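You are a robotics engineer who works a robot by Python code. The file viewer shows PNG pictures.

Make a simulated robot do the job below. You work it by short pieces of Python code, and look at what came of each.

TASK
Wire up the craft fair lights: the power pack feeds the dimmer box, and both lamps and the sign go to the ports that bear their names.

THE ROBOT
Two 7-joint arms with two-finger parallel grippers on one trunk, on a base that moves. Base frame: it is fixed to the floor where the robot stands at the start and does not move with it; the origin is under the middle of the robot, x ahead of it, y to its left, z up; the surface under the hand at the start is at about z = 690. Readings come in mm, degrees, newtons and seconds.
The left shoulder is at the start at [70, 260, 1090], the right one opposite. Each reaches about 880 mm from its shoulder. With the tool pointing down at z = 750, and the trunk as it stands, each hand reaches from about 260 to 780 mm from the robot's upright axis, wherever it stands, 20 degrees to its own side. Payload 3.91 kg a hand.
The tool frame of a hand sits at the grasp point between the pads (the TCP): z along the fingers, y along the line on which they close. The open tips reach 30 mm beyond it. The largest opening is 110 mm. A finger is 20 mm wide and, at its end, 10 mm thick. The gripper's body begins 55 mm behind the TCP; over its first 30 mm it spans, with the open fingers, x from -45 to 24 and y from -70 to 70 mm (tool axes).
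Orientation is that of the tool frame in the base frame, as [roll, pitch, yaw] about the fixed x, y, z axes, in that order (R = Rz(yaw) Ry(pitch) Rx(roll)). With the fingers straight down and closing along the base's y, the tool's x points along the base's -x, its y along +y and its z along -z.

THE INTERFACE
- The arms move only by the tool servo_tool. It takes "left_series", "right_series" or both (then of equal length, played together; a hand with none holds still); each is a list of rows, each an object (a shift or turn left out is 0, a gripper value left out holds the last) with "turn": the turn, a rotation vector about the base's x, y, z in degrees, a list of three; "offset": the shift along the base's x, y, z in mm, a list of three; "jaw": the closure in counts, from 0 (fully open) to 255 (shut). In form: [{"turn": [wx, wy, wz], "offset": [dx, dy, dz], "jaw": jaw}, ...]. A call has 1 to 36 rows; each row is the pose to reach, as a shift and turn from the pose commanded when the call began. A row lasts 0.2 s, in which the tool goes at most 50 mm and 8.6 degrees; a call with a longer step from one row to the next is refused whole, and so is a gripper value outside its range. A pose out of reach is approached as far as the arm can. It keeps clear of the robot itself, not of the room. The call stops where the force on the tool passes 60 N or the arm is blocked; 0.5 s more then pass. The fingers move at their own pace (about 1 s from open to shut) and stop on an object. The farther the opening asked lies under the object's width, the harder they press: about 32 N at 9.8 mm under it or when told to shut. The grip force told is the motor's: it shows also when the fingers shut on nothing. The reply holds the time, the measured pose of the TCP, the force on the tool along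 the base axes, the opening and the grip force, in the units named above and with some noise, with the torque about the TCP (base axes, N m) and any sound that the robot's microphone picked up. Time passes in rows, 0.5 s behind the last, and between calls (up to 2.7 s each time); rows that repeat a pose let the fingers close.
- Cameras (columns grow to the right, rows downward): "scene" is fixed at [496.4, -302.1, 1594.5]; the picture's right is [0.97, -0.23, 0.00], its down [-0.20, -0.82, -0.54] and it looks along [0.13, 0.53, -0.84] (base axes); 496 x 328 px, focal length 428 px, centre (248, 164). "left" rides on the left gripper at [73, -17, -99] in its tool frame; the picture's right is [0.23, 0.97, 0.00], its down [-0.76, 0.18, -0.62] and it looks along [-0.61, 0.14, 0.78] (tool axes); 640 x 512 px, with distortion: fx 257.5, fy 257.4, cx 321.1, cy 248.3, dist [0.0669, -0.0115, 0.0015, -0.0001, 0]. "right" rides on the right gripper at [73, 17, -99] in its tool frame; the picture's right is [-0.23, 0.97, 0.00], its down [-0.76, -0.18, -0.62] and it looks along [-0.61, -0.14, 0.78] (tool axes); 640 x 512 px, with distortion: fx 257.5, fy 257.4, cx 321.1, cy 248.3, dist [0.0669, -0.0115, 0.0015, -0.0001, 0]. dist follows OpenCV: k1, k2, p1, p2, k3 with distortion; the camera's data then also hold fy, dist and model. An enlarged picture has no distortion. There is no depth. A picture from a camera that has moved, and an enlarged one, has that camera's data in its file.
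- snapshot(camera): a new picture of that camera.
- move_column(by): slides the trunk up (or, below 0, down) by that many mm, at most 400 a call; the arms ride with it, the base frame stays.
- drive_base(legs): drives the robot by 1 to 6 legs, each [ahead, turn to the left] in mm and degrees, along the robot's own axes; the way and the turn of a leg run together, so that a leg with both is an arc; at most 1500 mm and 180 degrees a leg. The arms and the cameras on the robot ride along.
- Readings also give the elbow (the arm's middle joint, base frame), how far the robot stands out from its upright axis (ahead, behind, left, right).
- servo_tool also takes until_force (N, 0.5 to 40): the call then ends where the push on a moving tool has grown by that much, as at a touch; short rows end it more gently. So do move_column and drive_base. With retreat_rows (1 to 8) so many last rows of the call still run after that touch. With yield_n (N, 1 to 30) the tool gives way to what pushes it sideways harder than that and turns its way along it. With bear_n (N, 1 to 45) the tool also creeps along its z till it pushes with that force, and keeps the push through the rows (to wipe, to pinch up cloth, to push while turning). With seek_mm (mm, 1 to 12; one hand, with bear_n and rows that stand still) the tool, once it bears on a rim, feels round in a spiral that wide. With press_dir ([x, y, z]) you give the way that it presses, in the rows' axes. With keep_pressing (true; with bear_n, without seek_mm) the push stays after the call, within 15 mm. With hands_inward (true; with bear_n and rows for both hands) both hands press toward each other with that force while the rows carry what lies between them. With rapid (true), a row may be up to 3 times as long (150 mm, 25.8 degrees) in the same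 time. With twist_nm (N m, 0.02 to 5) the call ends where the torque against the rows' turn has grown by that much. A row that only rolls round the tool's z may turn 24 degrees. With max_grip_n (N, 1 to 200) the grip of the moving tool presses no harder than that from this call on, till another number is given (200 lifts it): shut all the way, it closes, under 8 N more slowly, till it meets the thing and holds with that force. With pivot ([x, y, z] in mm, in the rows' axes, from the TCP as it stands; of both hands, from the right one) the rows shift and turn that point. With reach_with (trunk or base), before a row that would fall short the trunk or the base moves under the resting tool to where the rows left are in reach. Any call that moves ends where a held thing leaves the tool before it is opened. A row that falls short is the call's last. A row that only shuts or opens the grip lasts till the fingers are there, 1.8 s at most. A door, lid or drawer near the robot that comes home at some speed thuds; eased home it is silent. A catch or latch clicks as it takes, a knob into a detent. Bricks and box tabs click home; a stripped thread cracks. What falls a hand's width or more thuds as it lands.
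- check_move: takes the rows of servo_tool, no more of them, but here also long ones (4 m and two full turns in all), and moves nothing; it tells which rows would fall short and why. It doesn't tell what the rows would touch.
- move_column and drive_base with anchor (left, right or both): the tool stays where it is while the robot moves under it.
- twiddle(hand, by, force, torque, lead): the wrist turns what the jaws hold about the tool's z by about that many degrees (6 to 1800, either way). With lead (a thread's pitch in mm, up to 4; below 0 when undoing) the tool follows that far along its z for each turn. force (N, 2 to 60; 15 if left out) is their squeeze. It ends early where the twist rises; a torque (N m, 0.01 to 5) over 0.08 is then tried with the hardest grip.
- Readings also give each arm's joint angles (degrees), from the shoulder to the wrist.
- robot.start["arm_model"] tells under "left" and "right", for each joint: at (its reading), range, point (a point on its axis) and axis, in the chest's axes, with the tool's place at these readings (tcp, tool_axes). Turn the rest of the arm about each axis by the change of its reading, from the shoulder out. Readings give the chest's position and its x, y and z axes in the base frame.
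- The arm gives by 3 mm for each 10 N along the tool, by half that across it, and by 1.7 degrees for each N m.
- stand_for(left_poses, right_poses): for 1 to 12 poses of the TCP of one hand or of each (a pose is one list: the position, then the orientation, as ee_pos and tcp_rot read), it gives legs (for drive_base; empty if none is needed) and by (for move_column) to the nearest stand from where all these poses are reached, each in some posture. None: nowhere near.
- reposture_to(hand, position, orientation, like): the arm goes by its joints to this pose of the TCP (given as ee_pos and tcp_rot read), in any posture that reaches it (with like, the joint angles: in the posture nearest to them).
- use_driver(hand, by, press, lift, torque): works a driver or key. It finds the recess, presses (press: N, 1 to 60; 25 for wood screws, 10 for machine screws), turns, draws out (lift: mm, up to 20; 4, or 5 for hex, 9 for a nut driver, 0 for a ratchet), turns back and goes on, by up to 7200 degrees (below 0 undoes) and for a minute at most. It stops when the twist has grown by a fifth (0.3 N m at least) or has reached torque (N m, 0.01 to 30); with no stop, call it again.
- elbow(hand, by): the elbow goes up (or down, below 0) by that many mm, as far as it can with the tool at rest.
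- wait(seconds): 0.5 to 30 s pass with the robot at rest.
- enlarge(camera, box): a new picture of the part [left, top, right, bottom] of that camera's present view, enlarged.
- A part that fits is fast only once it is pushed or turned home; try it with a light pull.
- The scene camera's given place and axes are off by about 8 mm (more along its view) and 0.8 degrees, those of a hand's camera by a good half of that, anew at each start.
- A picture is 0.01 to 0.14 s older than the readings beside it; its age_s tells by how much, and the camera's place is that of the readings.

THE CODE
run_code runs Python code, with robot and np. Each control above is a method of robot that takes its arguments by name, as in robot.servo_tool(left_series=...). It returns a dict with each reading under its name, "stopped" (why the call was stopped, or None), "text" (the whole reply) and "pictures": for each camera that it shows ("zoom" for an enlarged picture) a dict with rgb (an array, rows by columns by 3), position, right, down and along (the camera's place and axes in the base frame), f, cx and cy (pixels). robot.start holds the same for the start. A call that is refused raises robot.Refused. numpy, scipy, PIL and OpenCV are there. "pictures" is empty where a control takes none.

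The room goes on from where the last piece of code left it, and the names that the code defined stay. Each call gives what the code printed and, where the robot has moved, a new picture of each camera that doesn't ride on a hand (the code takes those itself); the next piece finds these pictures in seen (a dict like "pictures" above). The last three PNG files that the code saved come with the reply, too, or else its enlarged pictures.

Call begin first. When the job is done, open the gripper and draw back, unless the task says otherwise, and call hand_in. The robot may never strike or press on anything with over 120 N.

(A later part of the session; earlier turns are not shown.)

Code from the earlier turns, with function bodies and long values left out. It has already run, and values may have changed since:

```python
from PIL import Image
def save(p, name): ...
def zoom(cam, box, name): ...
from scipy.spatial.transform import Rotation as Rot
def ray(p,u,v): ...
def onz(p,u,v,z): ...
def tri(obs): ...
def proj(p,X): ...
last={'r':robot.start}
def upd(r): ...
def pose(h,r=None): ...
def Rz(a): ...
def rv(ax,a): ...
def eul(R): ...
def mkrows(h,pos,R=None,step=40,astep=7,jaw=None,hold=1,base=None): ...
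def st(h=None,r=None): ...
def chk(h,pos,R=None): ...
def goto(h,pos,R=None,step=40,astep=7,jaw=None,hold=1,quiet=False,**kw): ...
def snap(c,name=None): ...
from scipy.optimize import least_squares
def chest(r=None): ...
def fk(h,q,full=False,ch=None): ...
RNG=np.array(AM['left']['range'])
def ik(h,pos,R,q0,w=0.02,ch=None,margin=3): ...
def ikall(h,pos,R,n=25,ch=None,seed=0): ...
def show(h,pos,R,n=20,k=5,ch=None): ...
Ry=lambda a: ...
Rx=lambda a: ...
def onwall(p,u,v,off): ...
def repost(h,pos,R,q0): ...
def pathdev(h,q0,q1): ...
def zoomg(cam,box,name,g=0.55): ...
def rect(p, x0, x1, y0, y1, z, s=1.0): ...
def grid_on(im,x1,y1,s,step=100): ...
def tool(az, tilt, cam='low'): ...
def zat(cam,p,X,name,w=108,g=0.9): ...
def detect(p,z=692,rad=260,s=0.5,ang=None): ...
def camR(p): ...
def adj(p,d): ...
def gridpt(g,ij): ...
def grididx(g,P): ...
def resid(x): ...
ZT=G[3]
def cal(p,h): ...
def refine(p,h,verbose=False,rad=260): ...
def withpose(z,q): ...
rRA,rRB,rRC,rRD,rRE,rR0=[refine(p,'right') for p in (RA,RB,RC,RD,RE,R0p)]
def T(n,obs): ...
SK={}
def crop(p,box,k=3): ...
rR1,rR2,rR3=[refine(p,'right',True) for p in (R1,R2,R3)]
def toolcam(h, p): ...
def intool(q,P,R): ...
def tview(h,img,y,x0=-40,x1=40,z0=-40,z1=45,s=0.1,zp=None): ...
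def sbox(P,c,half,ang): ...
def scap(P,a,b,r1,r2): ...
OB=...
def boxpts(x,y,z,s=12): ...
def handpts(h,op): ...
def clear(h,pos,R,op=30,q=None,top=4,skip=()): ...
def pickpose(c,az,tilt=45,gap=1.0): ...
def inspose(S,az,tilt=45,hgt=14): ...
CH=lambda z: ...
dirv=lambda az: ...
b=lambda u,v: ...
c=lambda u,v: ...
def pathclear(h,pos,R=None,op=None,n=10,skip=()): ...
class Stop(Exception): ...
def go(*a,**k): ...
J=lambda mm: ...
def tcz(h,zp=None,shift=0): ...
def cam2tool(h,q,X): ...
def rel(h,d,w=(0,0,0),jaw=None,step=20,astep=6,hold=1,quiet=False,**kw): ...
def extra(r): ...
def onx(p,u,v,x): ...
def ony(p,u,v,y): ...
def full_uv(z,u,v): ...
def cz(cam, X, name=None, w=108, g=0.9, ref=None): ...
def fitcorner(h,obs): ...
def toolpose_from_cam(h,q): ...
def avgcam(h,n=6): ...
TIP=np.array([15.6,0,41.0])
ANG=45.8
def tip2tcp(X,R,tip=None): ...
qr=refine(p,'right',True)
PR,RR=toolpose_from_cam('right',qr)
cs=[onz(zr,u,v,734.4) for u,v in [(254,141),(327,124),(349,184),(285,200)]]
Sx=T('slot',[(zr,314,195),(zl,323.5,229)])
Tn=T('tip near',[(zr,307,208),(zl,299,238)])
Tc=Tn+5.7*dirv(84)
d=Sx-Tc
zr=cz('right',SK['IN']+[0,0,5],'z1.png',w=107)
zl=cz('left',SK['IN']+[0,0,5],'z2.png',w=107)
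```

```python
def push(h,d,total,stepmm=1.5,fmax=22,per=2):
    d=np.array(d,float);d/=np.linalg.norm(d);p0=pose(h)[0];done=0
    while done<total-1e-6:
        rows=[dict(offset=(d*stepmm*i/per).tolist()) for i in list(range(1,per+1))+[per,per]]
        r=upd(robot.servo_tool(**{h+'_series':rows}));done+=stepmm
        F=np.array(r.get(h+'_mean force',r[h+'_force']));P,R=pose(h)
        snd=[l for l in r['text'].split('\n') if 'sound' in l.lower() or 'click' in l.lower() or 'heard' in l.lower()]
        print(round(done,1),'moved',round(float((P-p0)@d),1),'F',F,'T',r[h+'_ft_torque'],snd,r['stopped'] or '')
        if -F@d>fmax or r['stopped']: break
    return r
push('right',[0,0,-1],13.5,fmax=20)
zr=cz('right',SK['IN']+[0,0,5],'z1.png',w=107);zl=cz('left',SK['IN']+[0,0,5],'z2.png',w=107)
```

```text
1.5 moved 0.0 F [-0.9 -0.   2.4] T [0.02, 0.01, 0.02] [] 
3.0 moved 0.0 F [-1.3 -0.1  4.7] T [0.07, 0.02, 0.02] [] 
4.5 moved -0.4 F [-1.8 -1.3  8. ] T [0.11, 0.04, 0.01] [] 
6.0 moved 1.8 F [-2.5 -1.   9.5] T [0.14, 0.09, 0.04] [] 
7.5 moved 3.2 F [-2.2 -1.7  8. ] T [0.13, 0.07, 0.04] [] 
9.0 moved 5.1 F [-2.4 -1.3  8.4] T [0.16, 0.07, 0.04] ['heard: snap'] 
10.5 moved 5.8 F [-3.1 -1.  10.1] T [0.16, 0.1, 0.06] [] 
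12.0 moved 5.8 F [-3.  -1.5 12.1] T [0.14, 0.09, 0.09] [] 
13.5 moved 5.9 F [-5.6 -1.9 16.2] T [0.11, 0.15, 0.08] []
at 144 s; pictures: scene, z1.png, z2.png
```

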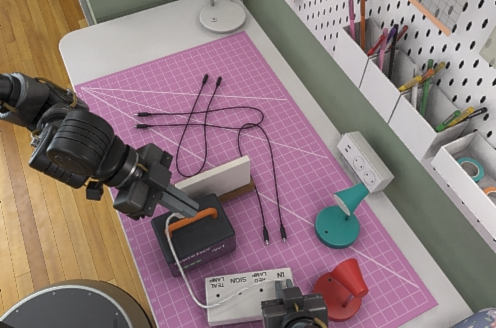

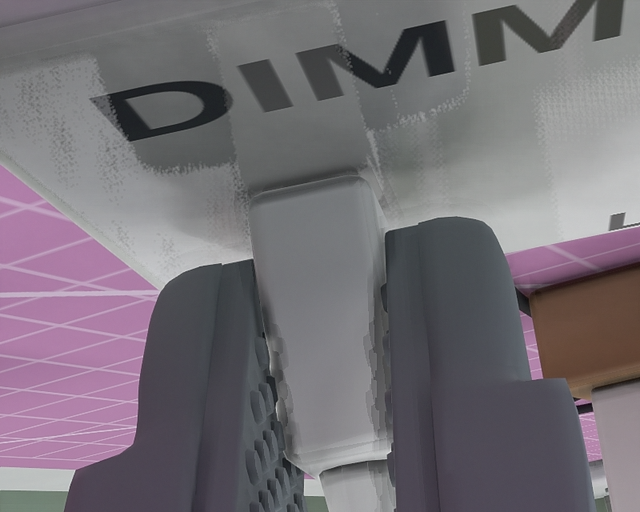

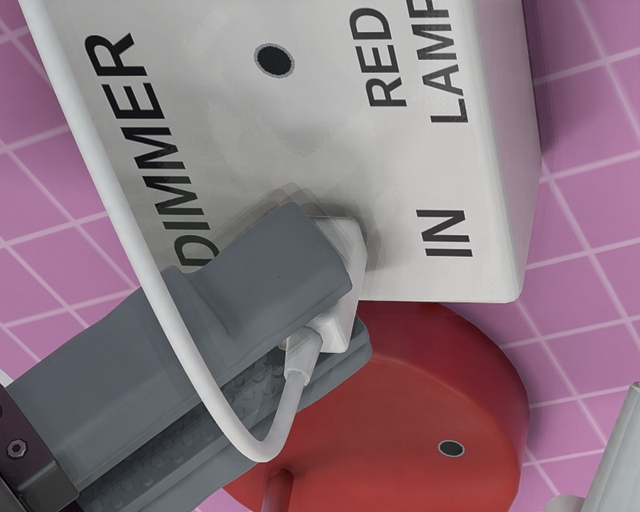

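```python
rel('right',[0,0,7.5],step=3,hold=2)
rel('right',[0,0,0],jaw=J(26),hold=3)
rel('right',-55*dirv(84)+[0,0,12],step=8,until_force=4)
p=snap('right','r.png');p=snap('left','l.png')
```

```text
right pos [628.1 -79.1 765.3] rot [179.5  46.2 -96.1] F [-1.9 -1.4  0.5] T [-0.08, 0.07, 0.0] open 11.1 ff 31.6 J [  65   15 -106   46  -25   32   48] elb [ 404 -331 1087] stopped None
  >> left_mean force: [0.03, 0.37, -0.02]
  >> right_mean force: [-1.48, -1.61, 0.79]
  >> right joints allow a turn about the tool's z of: [170.0, -260.0]
right pos [627.9 -79.2 765.5] rot [179.5  46.2 -96.1] F [-0.3  0.3 -0.7] T [0.0, 0.02, 0.02] open 25.7 ff 0.1 J [  65   15 -106   46  -25   32   48] elb [ 406 -327 1089] stopped None
  >> left_mean force: [-0.11, -0.17, -0.23]
  >> right_mean force: [-0.34, -0.31, 0.16]
  >> right joints allow a turn about the tool's z of: [170.0, -260.0]
right pos [ 621.5 -134.3  777.6] rot [179.5  46.2 -96.1] F [-0.4  0.4  0.6] T [0.03, 0.01, -0.01] open 25.7 ff 0.1 J [  66   23 -105   52  -27   32   46] elb [ 398 -376 1100] stopped None
  >> right joints allow a turn about the tool's z of: [200.0, -250.0]
at 149 s; pictures: scene, r.png, l.png
```

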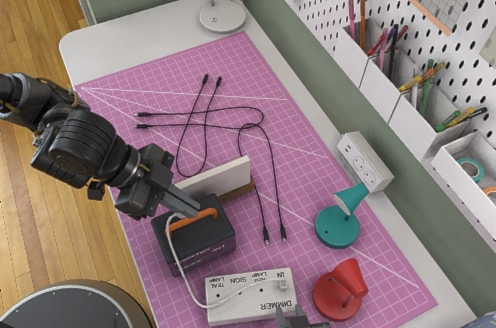

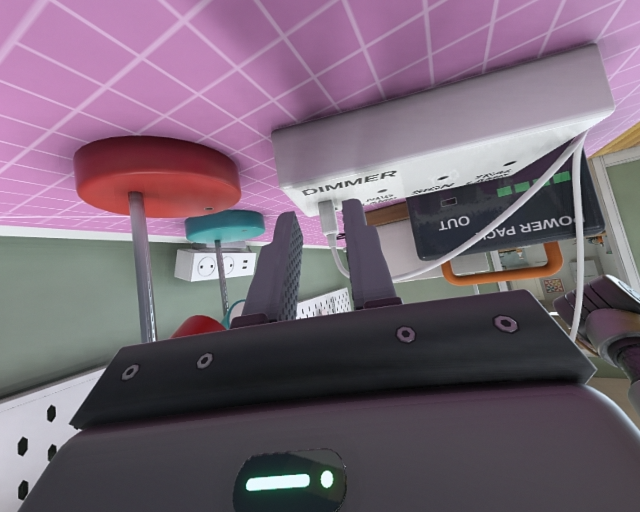

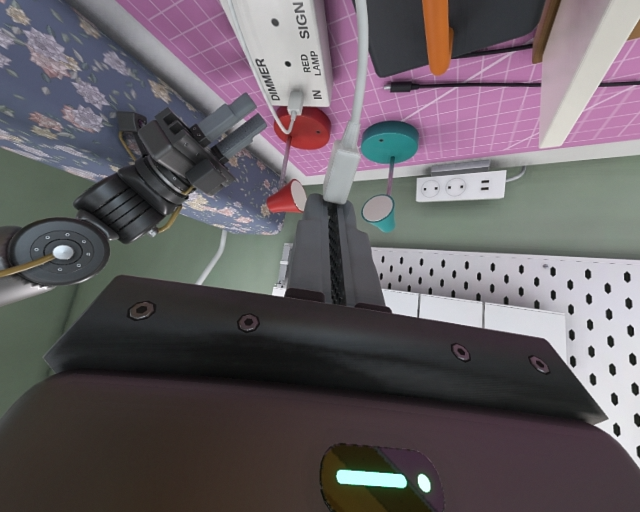

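```python
Rg=tool(75,35);BT=20
aR=np.array([-np.cos(np.radians(BT)),0,np.sin(np.radians(BT))])
a_=Rg.apply(aR);xl=-a_;zl_=-Rg.apply([0,1,0]);yl=np.cross(zl_,xl)
RLh=Rot.from_matrix(np.array([xl,yl,zl_]).T)
PC=np.array([555,-30,905.])   # body centre
bodyL=np.array([12.3+12.5,1,25.5])
pL=PC-RLh.apply(bodyL)
go('right',[600,-190,900],tool(80,42),jaw=J(34),step=20)
print(pL,chk('left',pL,RLh),pathclear('left',pL,RLh))
```

```text
NOT MOVED, clearance [(-20, 'cam', 'pillow', 0.2), (6, 'body', 'pillow', 0.1), (13, 'arm', 'pillow', 0.1), (31, 'finger', 'dimmer', 0.1)]
Traceback (most recent call last):
  File "code68", line 9, in <module>
    go('right',[600,-190,900],tool(80,42),jaw=J(34),step=20)
    ~~^^^^^^^^^^^^^^^^^^^^^^^^^^^^^^^^^^^^^^^^^^^^^^^^^^^^^^
  File "code39", line 6, in go
    if r is None: raise Stop()
                  ^^^^^^^^^^^^
Stop
at 149 s; pictures: scene
```

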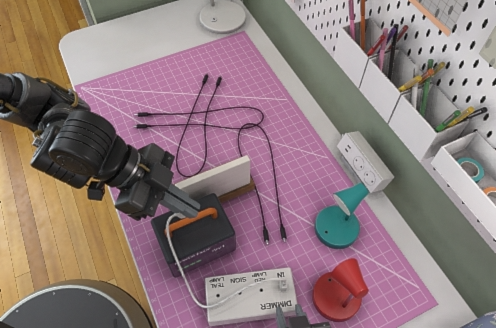

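```python
goto('right',pose('right')[0]+[-5,8,120],None,step=15,jaw=J(34),until_force=6)
Image.fromarray(np.hstack([grid_on(rect(rR2,400,1050,-650,-100,ZT,1.0),1050,-100,1.0),grid_on(rect(rR2,400,1050,-650,-100,830,1.0),1050,-100,1.0)])).save('a.png')
Image.fromarray(np.hstack([grid_on(rect(rR0,400,1050,-650,-100,ZT,1.0),1050,-100,1.0),grid_on(rect(rR0,400,1050,-650,-100,830,1.0),1050,-100,1.0)])).save('b.png')
```

```text
right pos [ 618.  -126.6  895.8] rot [179.5  46.2 -96.1] F [0.5 1.1 0.8] T [0.03, -0.01, -0.01] open 34.0 ff 0.1 J [  77   32 -101   75  -34   24   55] elb [ 400 -432 1170] stopped None
at 154 s; pictures: scene, a.png, b.png
```

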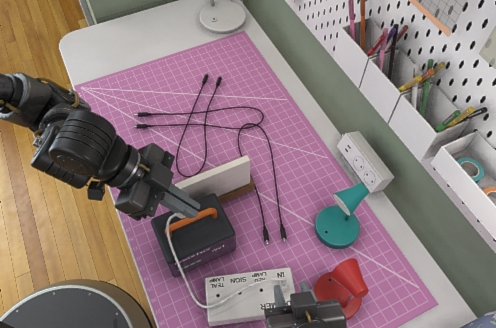

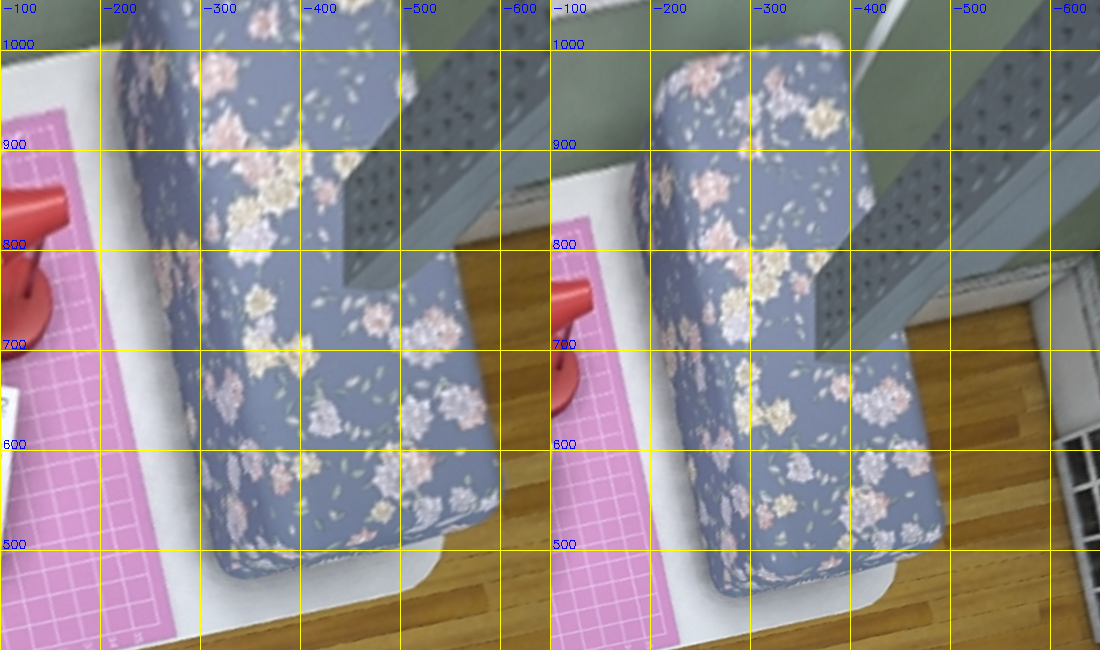

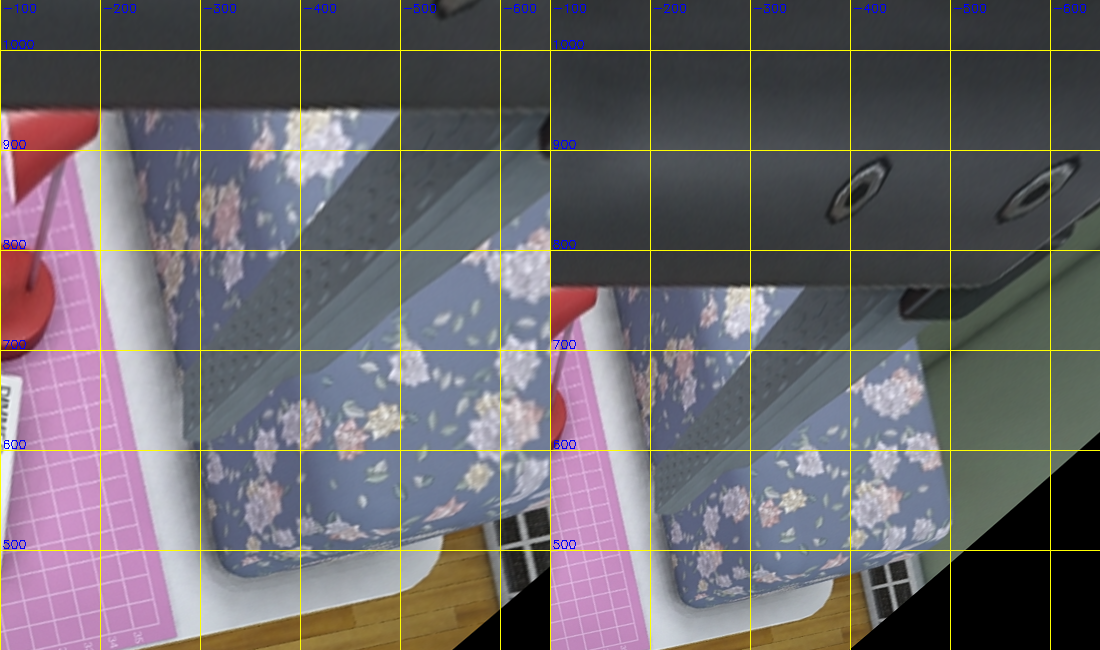

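```python
OB['pillow']=lambda P:sbox(P,[740,-385,765],[265,115,72],12.1)
go('right',[590,-170,990],tool(75,42),step=20)
print(pL,chk('left',pL,RLh),pathclear('left',pL,RLh))
```

```text
right pos [ 588.2 -170.1  992.5] rot [-180.    42.4 -105.2] F [-0.7  0.   0.3] T [0.02, 0.01, -0.01] open 34.0 ff 0.0 J [ 86  44 -96  96 -42  12  71] elb [ 365 -499 1226] stopped None
[536.5  -0.5 912.4] left hand would fall short: row 4, 5, 6, 7, 8, 9, 10, 11, 12, 13, 14 (row 4: the arm can't take that pose from this posture; short by 8.0 mm and 7.0 degrees; another posture of the arm reaches the last pose; with reach_with the robot looks for a place from which the rows are in reach) [(31, 'body', 'handle', 1.0), (49, 'body', 'pack', 1.0), (50, 'arm', 'handle', 1.0), (67, 'arm', 'pack', 1.0)]
at 156 s; pictures: scene
```

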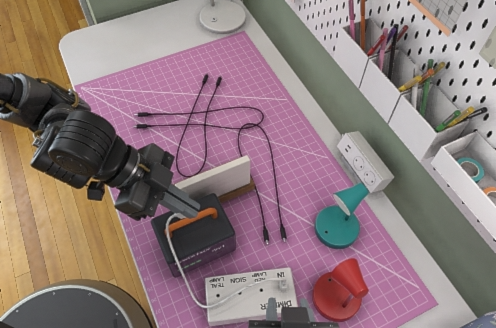

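```python
print((tool(-15,90).inv()*RLh).as_rotvec(degrees=True))
go('left',[540,20,950],tool(-15,80),step=20,astep=4)
print(chk('left',pL,RLh))
```

```text
[  0.  -0. -75.]
left pos [541.8  20.  950.1] rot [179.4  80.  164.3] F [-0.7  0.4 -0.9] T [0.0, 0.0, 0.01] open 3.3 ff 32.3 J [  94   -5 -148  113   -9  -96  156] elb [ 446  211 1249] stopped None
left hand would fall short: row 3, 4, 5, 6, 7, 8, 9, 10, 11 (row 3: joint 3, 7 at its end (1 is at the shoulder); short by 6.0 mm and 8.0 degrees; another posture of the arm reaches the last pose; with reach_with the robot looks for a place from which the rows are in reach)
at 159 s; pictures: scene
```

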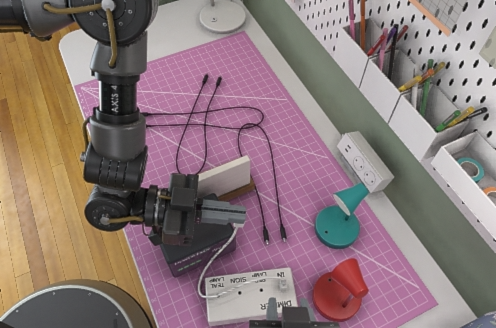

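```python
r=upd(robot.elbow(hand='left',by=-260));st('left');extra(r)
print(chk('left',pL,RLh))
show('left',pL,RLh,n=20,k=10);
```

```text
left pos [541.6  19.8 950.2] rot [179.2  79.9 164.2] F [-0.1  0.   0.4] T [0.01, 0.01, 0.04] open 3.3 ff 32.3 J [  89   -1 -136  112  -37  -97  170] elb [ 444  232 1218] stopped None
  >> left hand out of reach, approached as far as the arm can: row 1
left hand would fall short: row 3, 4, 5, 6, 7, 8, 9, 10, 11 (row 3: joint 3, 7 at its end (1 is at the shoulder); short by 6.0 mm and 8.0 degrees; another posture of the arm reaches the last pose; with reach_with the robot looks for a place from which the rows are in reach)
   31 [ 15.6   7.7 -66.3  98.   50.6 -18.   80.4] [184.5 282.5 889.3]
   28 [  9.9   4.5 -56.8  98.9  42.2 -15.   76. ] [152.8 264.  880.2]
   27 [ 20.    9.4 -73.5  97.3  56.7 -20.5  83.5] [208.2 292.4 898.4]
   24 [  5.7   1.3 -49.4  99.6  35.1 -13.   72.2] [128.6 245.  875.9]
   18 [ 27.1  10.9 -84.9  95.9  65.9 -25.1  88. ] [245.4 301.4 916.3]
   7 [ -6.6 -16.1 -21.7 100.9   5.5  -8.8  56.7] [ 57.9 143.9 889.6]
   5 [  80.    -8.6 -141.6   98.9  -42.5 -106.6 -103.9] [ 432.4  184.5 1162.6]
   3 [  72.    -4.3 -127.6   94.8  -72.5 -111.7  -88.8] [ 422.1  207.3 1116.6]
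   3 [  71.6   -4.1 -127.    94.6  -73.6 -112.   -88.3] [ 421.4  208.1 1114.5]
   3 [ -8.  -20.  -16.6 100.9  -0.3  -8.7  53.7] [ 51.  122.3 897.6]
at 160 s; pictures: scene
```

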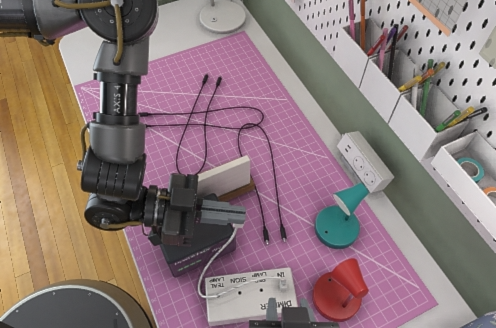

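```python
def jpath(h,q1,n=12,op=10):
    q0=np.array(last['r'][h+'_joint angles'])
    for s in np.linspace(0,1,n+1):
        q=q0+(np.array(q1)-q0)*s;P,Rm,pts=fk(h,q,True)
        print(round(s,2),P,Rm[:,2].round(2).tolist(),pts[3],clear(h,P,Rot.from_matrix(Rm),op,q=q,top=2))
q1,e=ik('left',pL+[0,0,30],RLh,[15.6,7.7,-66.3,98,50.6,-18,80.4]);print(q1,e)
jpath('left',q1)
```

```text
[ 16.5   7.5 -65.8 103.1  51.6 -22.2  76.3] 0.0018676951861921148
0.0 [542.2  21.2 951.8] [0.95, -0.26, -0.17] [ 448.4  233.8 1220. ] [(50, 'cam', 'handle'), (78, 'cam', 'pack')]
0.08 [509.8 -13.5 913.5] [0.9, -0.27, -0.34] [ 443.6  236.1 1182.9] [(57, 'cam', 'pack'), (61, 'cam', 'handle')]
0.17 [475.6 -52.2 887.8] [0.82, -0.32, -0.48] [ 435.3  238.7 1146.6] [(67, 'body', 'handle'), (83, 'cam', 'pack')]
0.25 [444.  -92.1 876.3] [0.72, -0.41, -0.56] [ 423.5  241.6 1111.4] [(78, 'body', 'pack'), (90, 'body', 'handle')]
0.33 [ 419.3 -129.9  878.2] [0.63, -0.51, -0.59] [ 408.4  244.8 1077.7] [(101, 'body', 'pack'), (121, 'finger', 'dimmer')]
0.42 [ 405.2 -161.7  891.3] [0.55, -0.61, -0.57] [ 390.1  248.3 1045.7] [(130, 'body', 'pack'), (145, 'arm', 'handle')]
0.5 [ 403.8 -184.   911.5] [0.52, -0.7, -0.49] [ 368.8  252.1 1015.7] [(135, 'arm', 'handle'), (137, 'finger', 'pillow')]
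0.58 [ 415.2 -193.2  933.9] [0.53, -0.75, -0.39] [344.7 256.1 988. ] [(126, 'arm', 'handle'), (139, 'finger', 'pillow')]
0.67 [ 437.4 -186.9  953.5] [0.59, -0.76, -0.28] [318.1 260.6 962.7] [(120, 'arm', 'handle'), (130, 'arm', 'pack')]
0.75 [ 466.4 -163.9  965.9] [0.68, -0.71, -0.17] [289.1 265.3 940.2] [(117, 'arm', 'handle'), (121, 'arm', 'pack')]
0.83 [ 496.6 -123.9  968.4] [0.79, -0.61, -0.09] [258.  270.4 920.7] [(111, 'arm', 'handle'), (115, 'arm', 'pack')]
0.92 [522.  -68.5 960.2] [0.89, -0.46, -0.03] [225.  275.7 904.3] [(98, 'body', 'handle'), (102, 'arm', 'handle')]
1.0 [536.5  -0.5 942.4] [0.97, -0.26, 0.0] [190.6 281.4 891.2] [(60, 'body', 'handle'), (74, 'arm', 'handle')]
at 160 s; pictures: none, as the robot has not moved
```

```python
go('right',[660,-190,1060],tool(70,45),step=25)
repost('left',pL+[0,0,30],RLh,q1);extra(last['r'])
go('left',pL,RLh,hold=2)
p=snap('left','l.png')
```

```text
right pos [ 658.9 -189.8 1059.6] rot [ 179.9   44.7 -110.3] F [-0.6  0.6 -0.1] T [0.01, 0.01, 0.03] open 34.0 ff 0.1 J [ 93  40 -94  82 -46  21  71] elb [ 382 -478 1261] stopped None
Traceback (most recent call last):
  File "code74", line 3, in <module>
    repost('left',pL+[0,0,30],RLh,q1);extra(last['r'])
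    ~~~~~~^^^^^^^^^^^^^^^^^^^^^^^^^^^
  File "code12", line 5, in repost
    r=upd(robot.reposture_to(hand=h,position=[float(x) for x in pos],orientation=eul(R),like=[float(x) for x in q]));st(h);return r
          ~~~~~~~~~~~~~~~~~~^^^^^^^^^^^^^^^^^^^^^^^^^^^^^^^^^^^^^^^^^^^^^^^^^^^^^^^^^^^^^^^^^^^^^^^^^^^^^^^^^^^^^^^
Refused: it found no way there; nothing moved
at 161 s; pictures: scene
```

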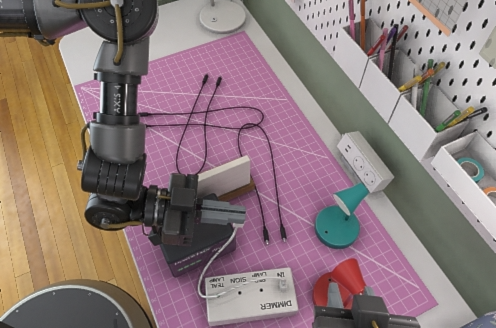

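```python
def jgo(h,q):
    P,Rm=fk(h,q)
    r=upd(robot.reposture_to(hand=h,position=[float(x) for x in P],orientation=eul(Rot.from_matrix(Rm)),like=[float(x) for x in q]));st(h);return r
q0=np.array(last['r']['left_joint angles'])
qm=q0+(q1-q0)*0.55;qm[0]+=3
jgo('left',qm)
repost('left',pL+[0,0,30],RLh,q1)
go('left',pL,RLh,hold=2)
p=snap('left','l.png')
```

```text
Traceback (most recent call last):
  File "code75", line 7, in <module>
    jgo('left',qm)
    ~~~^^^^^^^^^^^
  File "code75", line 4, in jgo
    r=upd(robot.reposture_to(hand=h,position=[float(x) for x in P],orientation=eul(Rot.from_matrix(Rm)),like=[float(x) for x in q]));st(h);return r
          ~~~~~~~~~~~~~~~~~~^^^^^^^^^^^^^^^^^^^^^^^^^^^^^^^^^^^^^^^^^^^^^^^^^^^^^^^^^^^^^^^^^^^^^^^^^^^^^^^^^^^^^^^^^^^^^^^^^^^^^^^
Refused: it found no way there; nothing moved
at 161 s; pictures: scene
```

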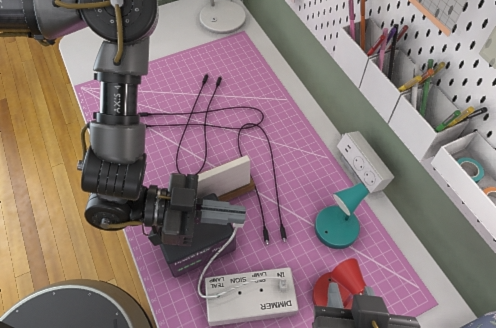

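```python
for p,R in [([480,-60,920],tool(-50,60)),([470,-40,930],tool(-45,70)),([500,-20,950],tool(-40,80)),([450,-100,900],tool(-65,60))]:
    print(p,chk('left',p,R),pathclear('left',p,R)[:2], ik('left',np.array(p,float),R,last['r']['left_joint angles']))
```

```text
[480, -60, 920] left hand would fall short: row 2, 3, 4, 5, 6 (row 2: joint 3, 7 at its end (1 is at the shoulder); short by 7.0 mm and 4.0 degrees; another posture of the arm reaches the last pose; with reach_with the robot looks for a place from which the rows are in reach) [(49, 'cam', 'handle', 0.1), (76, 'cam', 'pack', 0.1)] (array([  90.5,    4.2, -144. ,  113.6,   26.1,  -52. ,   98.6]), np.float64(0.056675745132563))
[470, -40, 930] left hand would fall short: row 2, 3, 4, 5 (row 2: joint 3, 7 at its end (1 is at the shoulder); short by 14.0 mm and 5.0 degrees; another posture of the arm reaches the last pose; with reach_with the robot looks for a place from which the rows are in reach) [(47, 'cam', 'handle', 0.3), (74, 'cam', 'pack', 0.5)] (array([  97.5,  -15.3, -144. ,  119.6,  -30. ,  -84.4,  169. ]), np.float64(37.37381457252685))
[500, -20, 950] left hand would fall short: row 2, 3, 4 (row 2: joint 3, 7 at its end (1 is at the shoulder); short by 13.0 mm and 7.0 degrees; another posture of the arm reaches the last pose; with reach_with the robot looks for a place from which the rows are in reach) [(48, 'cam', 'handle', 0.2), (76, 'cam', 'pack', 0.1)] (array([  95.7,  -11.8, -144. ,  117.9,  -30.2,  -93.7,  169. ]), np.float64(40.913611499821194))
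[450, -100, 900] left hand would fall short: row 2, 3, 4, 5, 6, 7, 8 (row 2: joint 3, 7 at its end (1 is at the shoulder); short by 15.0 mm and 6.0 degrees; another posture of the arm reaches the last pose; with reach_with the robot looks for a place from which the rows are in reach) [(46, 'cam', 'handle', 0.3), (64, 'cam', 'pack', 1.0)] (array([  86.9,    2.8, -142.4,  108.4,   25.7,  -37.6,   90.3]), np.float64(0.03959414483914346))
at 161 s; pictures: scene
```

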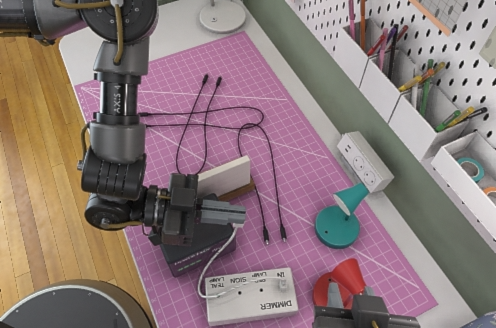

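```python
p0,r0=pose('left')
go('left',p0+[0,0,15],r0*Rz(55),astep=6)
def jwalk(h,q1,n=4):
    q0=np.array(last['r'][h+'_joint angles'])
    for i in range(1,n+1):
        try: jgo(h,q0+(np.array(q1)-q0)*i/n)
        except robot.Refused as e: print(i,e);return False
    return True
jpath('left',q1,n=6)
```

```text
left pos [540.4  20.3 965.1] rot [102.3  34.6  82. ] F [-0.5  0.2  0.1] T [0.02, -0.03, 0.04] open 3.3 ff 31.8 J [  84    4 -124  113  -54  -98  120] elb [ 446  261 1194] stopped None
0.0 [540.5  20.  966.5] [0.95, -0.26, -0.17] [ 445.5  259.3 1194.2] [(67, 'cam', 'handle'), (89, 'body', 'handle')]
0.17 [483.7 -40.4 898.6] [0.83, -0.29, -0.48] [ 429.1  260.9 1125.9] [(51, 'cam', 'handle'), (64, 'cam', 'pack')]
0.33 [ 431.4 -112.6  879.5] [0.64, -0.47, -0.62] [ 400.5  263.2 1062. ] [(110, 'body', 'pack'), (110, 'cam', 'pack')]
0.5 [ 414.4 -168.1  904.8] [0.52, -0.67, -0.53] [ 360.7  266.4 1004.7] [(134, 'arm', 'handle'), (135, 'body', 'pack')]
0.67 [ 443.8 -176.2  944.2] [0.58, -0.75, -0.31] [311.3 270.4 955.8] [(118, 'arm', 'handle'), (126, 'arm', 'pack')]
0.83 [ 498.8 -119.   961.7] [0.78, -0.61, -0.1] [253.6 275.4 916.7] [(106, 'arm', 'handle'), (113, 'arm', 'pack')]
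1.0 [535.4  -0.7 940.1] [0.97, -0.26, 0.0] [189.5 281.2 888.9] [(58, 'body', 'handle'), (73, 'arm', 'handle')]
at 163 s; pictures: scene
```

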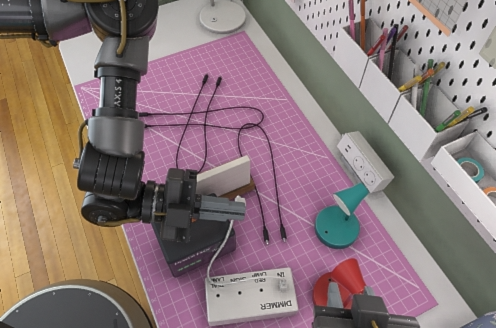

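```python
def posik(h,pos,q0):
    q0=np.array(q0,float)
    s=least_squares(lambda q:np.r_[fk(h,q)[0]-pos,0.3*(q-q0)],np.clip(q0,RNG[:,0]+4,RNG[:,1]-4),bounds=(RNG[:,0]+3,RNG[:,1]-3));return s.x
def jplan(h,q1,n=3,via=None):
    q0=np.array(last['r'][h+'_joint angles']);a=fk(h,q0)[0];b=fk(h,q1)[0];out=[]
    for i in range(1,n+1):
        s=i/n;tp=a+(b-a)*s+(np.array(via)*np.sin(np.pi*s) if via is not None else 0)
        q=posik(h,tp,q0+(np.array(q1)-q0)*s);P,Rm,pts=fk(h,q,True);out.append(q)
        print(q,P,Rm[:,2].round(2).tolist(),pts[3],clear(h,P,Rot.from_matrix(Rm),10,q=q,top=2))
    return out
qs=jplan('left',q1,3,via=[-20,-30,0])
for q in qs:
    jgo('left',q)
```

```text
[  69.9   17.4 -100.9  116.9  -19.1  -79.   105.6] [521.6 -13.1 957.5] [0.81, -0.32, -0.48] [ 415.4  344.1 1116. ] [(91, 'cam', 'handle'), (117, 'cam', 'pack')]
[ 39.8  23.9 -79.9 115.   20.4 -49.8  91. ] [520.  -20.  948.8] [0.76, -0.57, -0.32] [303.3 385.2 976.7] [(85, 'body', 'handle'), (109, 'body', 'pack')]
[ 16.5   7.5 -65.8 103.1  51.6 -22.2  76.3] [535.4  -0.7 940.1] [0.97, -0.26, 0.0] [189.5 281.2 888.9] [(58, 'body', 'handle'), (73, 'arm', 'handle')]
left pos [520.8 -12.6 957.6] rot [171.   60.9 148.7] F [-0.8 -0.2 -0.1] T [0.02, 0.01, -0.02] open 3.3 ff 31.6 J [  70   17 -102  117  -16  -80  104] elb [ 416  342 1117] stopped None
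left pos [520.1 -20.2 948.2] rot [-113.3   36.  -141.1] F [-0.1 -0.1 -0.2] T [-0.01, 0.03, -0.01] open 3.3 ff 32.0 J [ 42  24 -83 115  23 -50  92] elb [313 386 984] stopped None
Traceback (most recent call last):
  File "code78", line 14, in <module>
    jgo('left',q)
    ~~~^^^^^^^^^^
  File "code75", line 4, in jgo
    r=upd(robot.reposture_to(hand=h,position=[float(x) for x in P],orientation=eul(Rot.from_matrix(Rm)),like=[float(x) for x in q]));st(h);return r
          ~~~~~~~~~~~~~~~~~~^^^^^^^^^^^^^^^^^^^^^^^^^^^^^^^^^^^^^^^^^^^^^^^^^^^^^^^^^^^^^^^^^^^^^^^^^^^^^^^^^^^^^^^^^^^^^^^^^^^^^^^
Refused: it found no way there; nothing moved
at 168 s; pictures: scene
```

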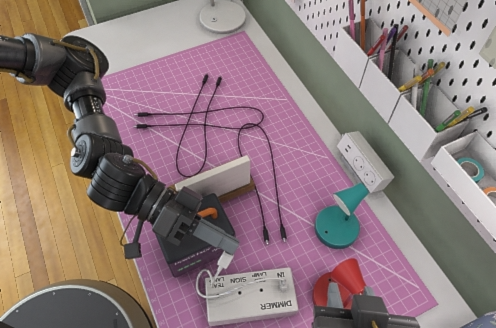

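```python
def present(phi,tiltr,PC,roll=0):
    Rg=tool(phi,tiltr)
    a_=Rg.apply(aR);Rg=rv(a_,roll)*Rg
    xl=-a_;zl_=-Rg.apply([0,1,0]);yl=np.cross(zl_,xl)
    RL=Rot.from_matrix(np.array([xl,yl,zl_]).T)
    return Rg,RL,np.array(PC)-RL.apply(bodyL)
for phi,roll,PC in [(75,0,[555,-30,915]),(60,0,[555,-30,915]),(60,10,[555,-30,905]),(60,-10,[555,-30,905]),(70,10,[570,-30,905])]:
    Rg,RLh,pL=present(phi,35,PC,roll);print(phi,roll,RLh.apply([0,0,1]).round(2).tolist(),chk('left',pL,RLh)[:150],pathclear('left',pL,RLh)[:2])
```

```text
75 0 [0.97, -0.26, 0.0] every row is in reach [(41, 'body', 'handle', 1.0), (58, 'arm', 'handle', 1.0)]
60 0 [0.87, -0.5, 0.0] every row is in reach [(37, 'body', 'handle', 1.0), (43, 'arm', 'handle', 1.0)]
60 10 [0.88, -0.45, -0.17] every row is in reach [(44, 'body', 'handle', 1.0), (62, 'body', 'pack', 1.0)]
60 -10 [0.83, -0.53, 0.17] every row is in reach [(0, 'arm', 'handle', 1.0), (1, 'body', 'handle', 1.0)]
70 10 [0.94, -0.29, -0.17] every row is in reach [(49, 'body', 'handle', 1.0), (65, 'body', 'pack', 1.0)]
at 168 s; pictures: scene
```

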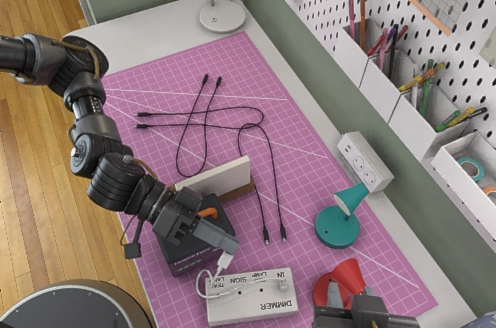

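```python
Rg,RLh,pL=present(70,35,[565,-30,905],10)
go('left',pL,RLh,hold=2,astep=4)
ql=cal(snap('left'),'left');PL_,RL_=toolpose_from_cam('left',ql)
PCm=PL_+RL_.apply(bodyL);print(PCm)
nR=np.array([-np.sin(np.radians(BT)),0,-np.cos(np.radians(BT))])  # plug 'up' in right tool
bodyR=np.array([-11,0,28])-9*aR+3*nR
pR=PCm-Rg.apply(bodyR)
go('right',pR-Rg.apply([0,0,110]),Rg,step=25,jaw=J(32))
goto('right',pR-Rg.apply([0,0,35]),Rg,step=15,hold=2)
zl=cz('left',PCm+[0,0,10],'z1.png',w=200);zr=cz('right',PCm,'z2.png',w=130)
```

```text
left pos [550.2  -2.5 915.3] rot [ -99.8   15.  -110. ] F [-0.4  0.5 -0.5] T [0.03, 0.01, 0.0] open 3.3 ff 32.0 J [ 27  12 -77 102  55 -37  86] elb [248 310 916] stopped None
[565.4 -29.6 905.5]
right pos [ 561.1 -112.3 1008. ] rot [ 168.2   34.6 -113.9] F [ 0.  -0.1  0.5] T [0.01, 0.0, 0.01] open 31.9 ff 0.1 J [ 91  35 -96  97 -50  14  87] elb [ 398 -450 1249] stopped None
right pos [562.1 -64.8 949.8] rot [ 168.5   34.8 -114.1] F [ 0.2 -0.3  0.4] T [-0.01, -0.04, 0.02] open 31.9 ff 0.1 J [ 84  28 -97  93 -47   8  86] elb [ 414 -409 1210] stopped None
at 173 s; pictures: scene, z1.png, z2.png
```

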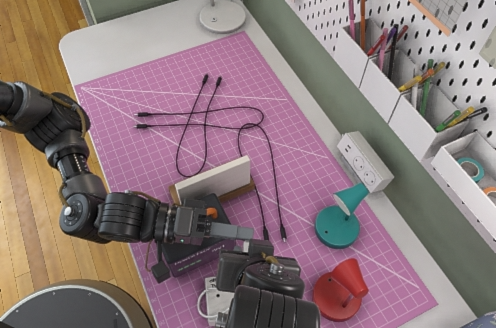

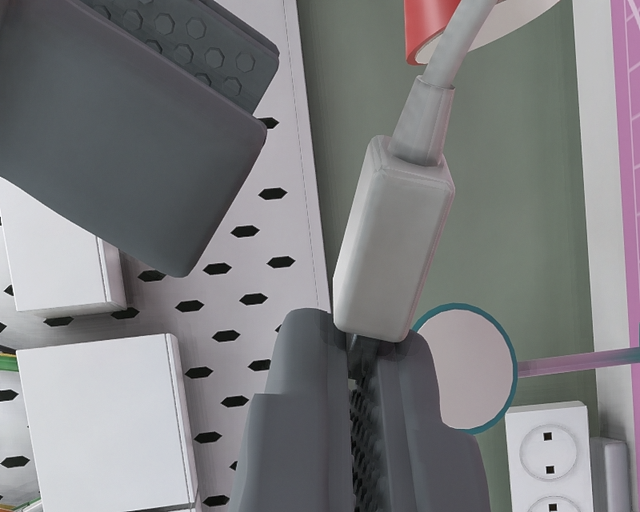

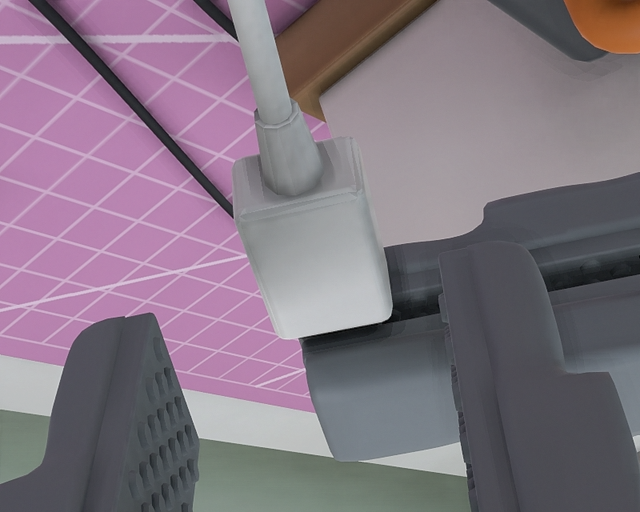

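```python
PR,RR=toolpose_from_cam('right',zr);zlt=intool(zl,PR,RR);zrt=tcz('right',zr)
f1=T('front corner',[(zlt,334,326),(zrt,391,321)]);r1=T('rear corner',[(zlt,378,165),(zrt,363,192)]);re=T('relief end',[(zlt,434,82),(zrt,277,114)])
print(T('pad corner',[(zlt,266,122),(zrt,439,254)]))
print('wanted centre',bodyR+[0,0,35],' est', (f1+r1)/2-5.2*nR+[0,-7.6,0], 'axis',(f1-r1)/np.linalg.norm(f1-r1),aR)
```

```text
front corner [-15.7   7.7  55.4] [0. 0.]
rear corner [ 8.5  8.4 46.8] [0.1 0.1]
relief end [20.   0.  48.6] [0.1 0.1]
pad corner [ 6.9 16.4 30.2] [0.1 0.1]
[ 6.9 16.4 30.2]
wanted centre [-3.6  0.  57.1]  est [-1.8  0.4 56. ] axis [-0.9 -0.   0.3] [-0.9  0.   0.3]
at 173 s; pictures: none, as the robot has not moved
```

```python
rel('right',RR.apply([3.3,0.4,33.0]),step=4,until_force=4,hold=2)
zl=cz('left',PCm+[0,0,5],'z1.png',w=200);zr=cz('right',PCm,'z2.png',w=130)
```

```text
right pos [561.3 -47.7 921.1] rot [ 168.6   34.8 -114.1] F [-0.1 -0.6  0.2] T [-0.01, 0.01, -0.02] open 31.9 ff 0.1 J [ 81  26 -98  90 -45   6  84] elb [ 422 -394 1188] stopped None
  >> left_mean force: [0.01, 0.01, -0.11]
  >> right_mean force: [-0.11, -0.14, -0.14]
  >> right joints allow a turn about the tool's z of: [100.0, -280.0]
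at 176 s; pictures: scene, z1.png, z2.png
```

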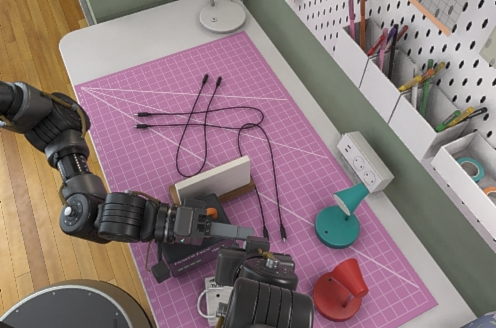

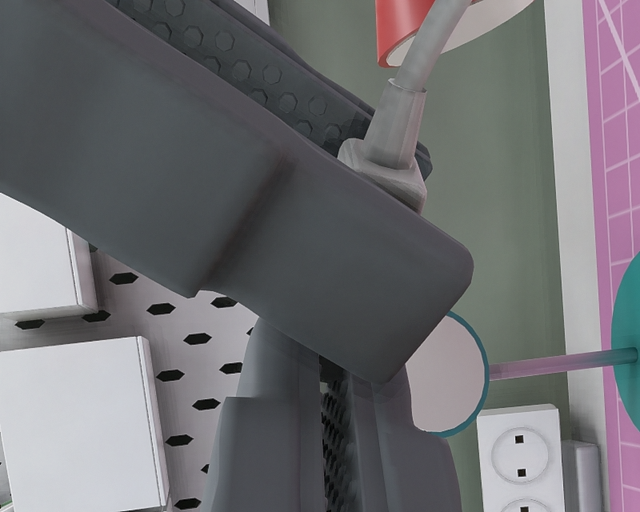

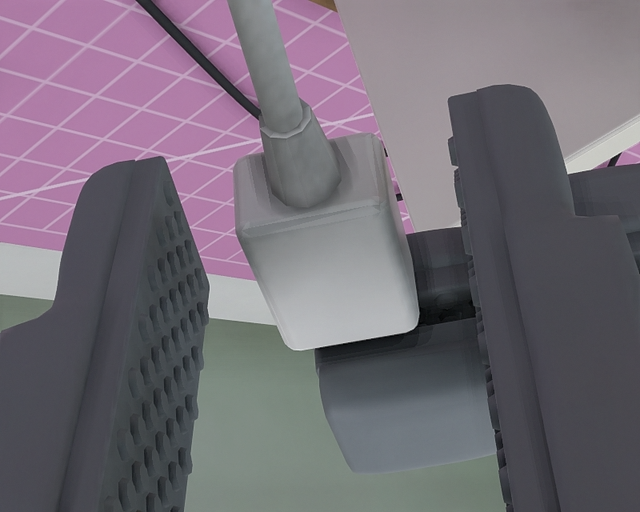

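```python
rel('right',[0,0,0],jaw=J(22),hold=2,quiet=True)
rel('right',[0,0,0],jaw=255,hold=3)
assert 13<last['r']['right_opening']<18
rel('left',[0,0,0],jaw=J(22),hold=4)
a_w=RR.apply(aR)
rel('left',a_w*12,step=6,quiet=True)
rel('left',RL_.apply([0,0,-45])+a_w*5,step=15,hold=2)
zl=cz('left',PCm+a_w*0,'z1.png',w=120);zr=cz('right',PCm,'z2.png',w=108)
```

```text
>> left_mean force: [-0.01, -0.04, -0.12]
  >> right_mean force: [0.27, -0.05, 0.08]
  >> right joints allow a turn about the tool's z of: [100.0, -280.0]
right pos [561.5 -47.7 920.8] rot [ 168.5   34.8 -114.1] F [-0.2  0.1  0.5] T [0.03, -0.01, 0.0] open 15.7 ff 32.4 J [ 81  26 -98  90 -45   6  84] elb [ 419 -393 1186] stopped None
  >> left_mean force: [0.42, -0.17, -0.38]
  >> right_mean force: [-0.53, -0.06, 0.36]
  >> right joints allow a turn about the tool's z of: [100.0, -280.0]
left pos [550.6  -2.6 915. ] rot [ -99.8   15.  -110.2] F [-0.1 -0.1 -0.4] T [-0.04, -0.02, 0.02] open 22.4 ff 0.0 J [ 28  12 -78 102  55 -38  87] elb [251 309 919] stopped None
  >> left_mean force: [-0.13, -0.18, 0.04]
  >> right_mean force: [-0.25, 0.04, 0.01]
  >> left joints allow a turn about the tool's z of: [270.0, -110.0]
  >> left joints allow a turn about the tool's z of: [280.0, -100.0]
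left pos [514.2  29.1 928.4] rot [ -99.9   15.  -110.2] F [-0.7 -0.1 -0.5] T [-0.02, 0.0, 0.01] open 22.4 ff 0.0 J [ 24  16 -78 112  60 -38  79] elb [224 336 908] stopped None
  >> left_mean force: [0.03, -0.19, -0.42]
  >> right_mean force: [0.18, 0.25, 0.17]
  >> left joints allow a turn about the tool's z of: [250.0, -100.0]
at 182 s; pictures: scene, z1.png, z2.png
```

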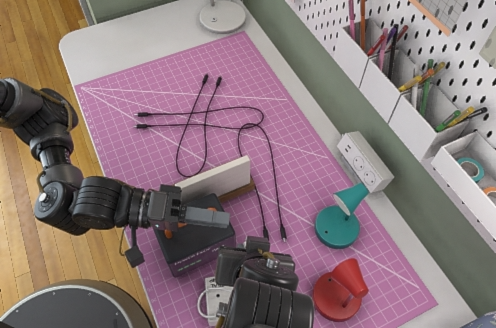

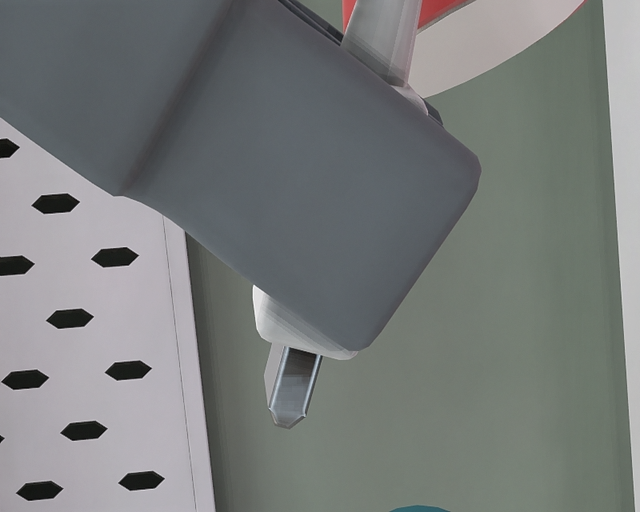

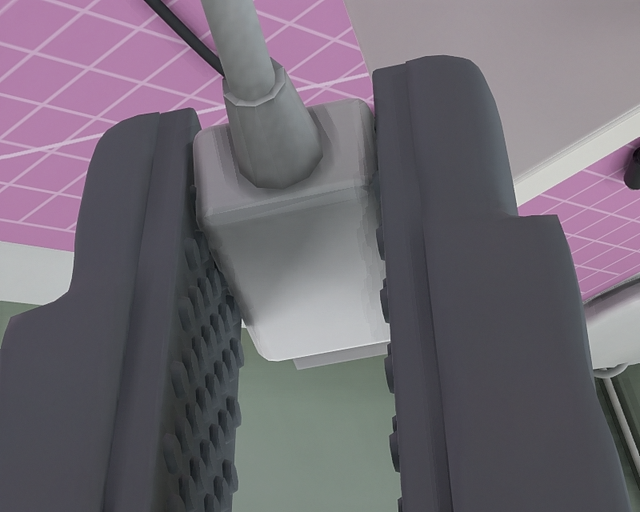

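```python
PR,RR=toolpose_from_cam('right',zr);zlt=intool(zl,PR,RR);zrt=tcz('right',zr)
tp=ony(zlt,286,428,5.2);rt=ony(zlt,304,351,6);print(tp,rt,np.degrees(np.arctan2((tp-rt)[2],-(tp-rt)[0])))
re=ony(zlt,380,55,0);print(re,np.degrees(np.arctan2((tp-re)[2],-(tp-re)[0])))
print(T('shoulder',[(zlt,269,408),(zrt,395,354)]), proj(zrt,[[tp[0],0,tp[2]]]))
TIP=np.array([tp[0],0,tp[2]])
Ro=tool(102.5,20)
print(clear('right',tip2tcp(SK['OUT']+9.5*dirv(102.5),Ro),Ro,16,top=6))
print(clear('right',tip2tcp(SK['OUT']-10*dirv(102.5),Ro),Ro,16,top=6))
```

```text
[-25.2   5.2  29.9] [-16.9   6.   26.5] 22.289947704021166
[ 9.8  0.  17.5] 19.60897840204922
shoulder [-25.    4.1  26.9] [0.5 0.5]
[-25.    4.1  26.9] [[356.8 340.1]]
[(7, 'finger', 'pack'), (14, 'finger', 'dimmer'), (31, 'finger', 'table'), (32, 'body', 'pack'), (50, 'body', 'handle'), (62, 'cam', 'dimmer')]
[(-2, 'finger', 'dimmer'), (26, 'finger', 'pack'), (31, 'finger', 'table'), (39, 'body', 'pack'), (63, 'cam', 'dimmer'), (65, 'body', 'dimmer')]
at 182 s; pictures: none, as the robot has not moved
```

```python
print(onz(rRA,385,183,734),onz(rRA,220,225,734),onz(rRA,380,97,734),onz(rRA,149,160,734))
go('left',[470,120,960],tool(-30,55)*Rz(-40),step=25,astep=5,jaw=0)
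go('right',[500,-225,930],tool(95,25),step=15,astep=3,hold=2)
p=snap('left','l.png');p=snap('right','r.png')
```

```text
[479.4  -8.1 734. ] [651.  -27.9 734. ] [468.9 -87.5 734. ] [ 642.  -114.5  734. ]
left pos [468.8 118.8 961.2] rot [-137.5   38.8 -154.4] F [-0.8  0.1 -0.4] T [-0.02, -0.01, 0.0] open 109.8 ff 0.1 J [  70   43 -103  136  -12  -66  136] elb [ 346  497 1141] stopped None
right pos [ 500.5 -223.8  931.7] rot [179.7  24.9 -85.1] F [-0.5 -0.2 -0.9] T [0.03, 0.01, 0.02] open 15.7 ff 32.3 J [  91   45 -108  104  -53   11   56] elb [ 360 -506 1245] stopped None
at 187 s; pictures: scene, l.png, r.png
```

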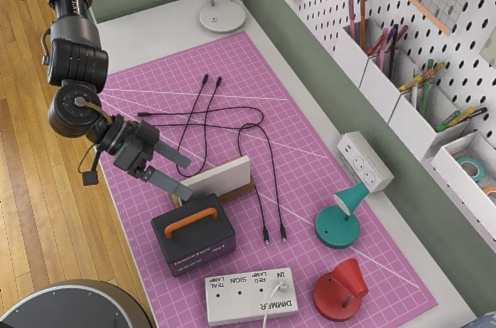

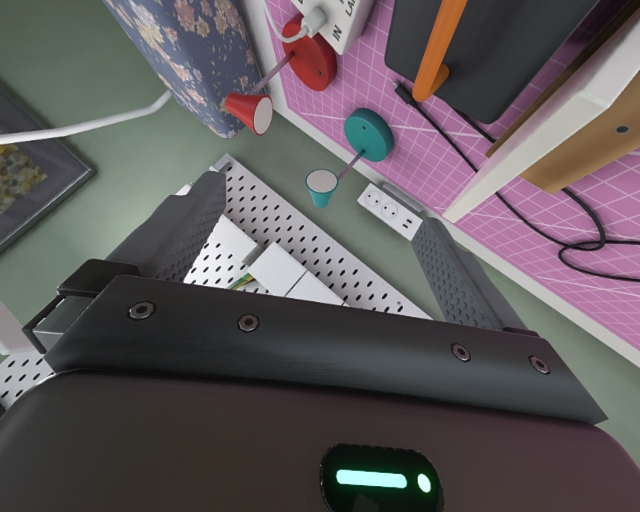

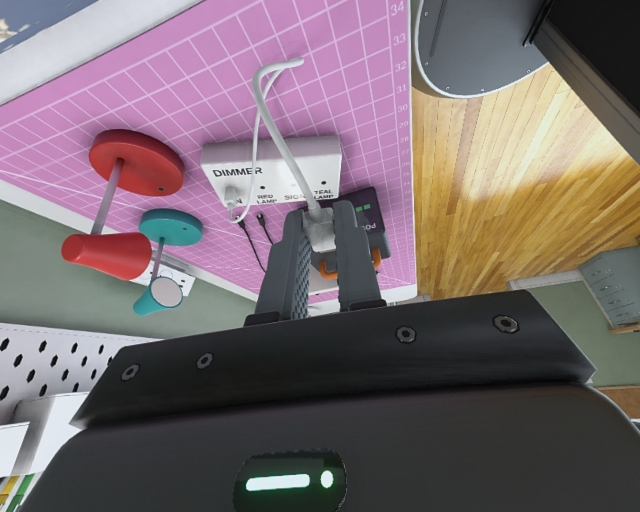

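```python
nO=dirv(102.5)
go('right',tip2tcp([490,-110,830],Ro),Ro,step=15)
go('right',tip2tcp(SK['OUT']-22*nO+[0,0,22],Ro),Ro,step=12,hold=2,minc=5)
p=snap('right','r.png');qr=refine(p,'right',True)
zr=withpose(zat('right',qr,SK['OUT'],'z1.png',w=107),qr);print(proj(zr,[SK['OUT']]))
```

```text
right pos [ 497.1 -143.9  848.8] rot [-179.6   19.8  -77.4] F [ 0.3 -0.2 -0.1] T [-0.01, 0.01, -0.02] open 15.7 ff 32.2 J [  84   29 -111   97  -50    3   54] elb [ 409 -418 1200] stopped None
right pos [531.4 -14.6 778.6] rot [179.8  20.1 -77.8] F [-0.5 -0.2 -0.3] T [-0.03, 0.02, 0.02] open 15.7 ff 32.0 J [  75    7 -112   69  -47    7   52] elb [ 434 -277 1137] stopped None
refine 24 [-0.31, 0.59, 0.73, -0.12, 0.17, -0.01]
[[321.9 255. ]]
at 193 s; pictures: scene, r.png, z1.png
```

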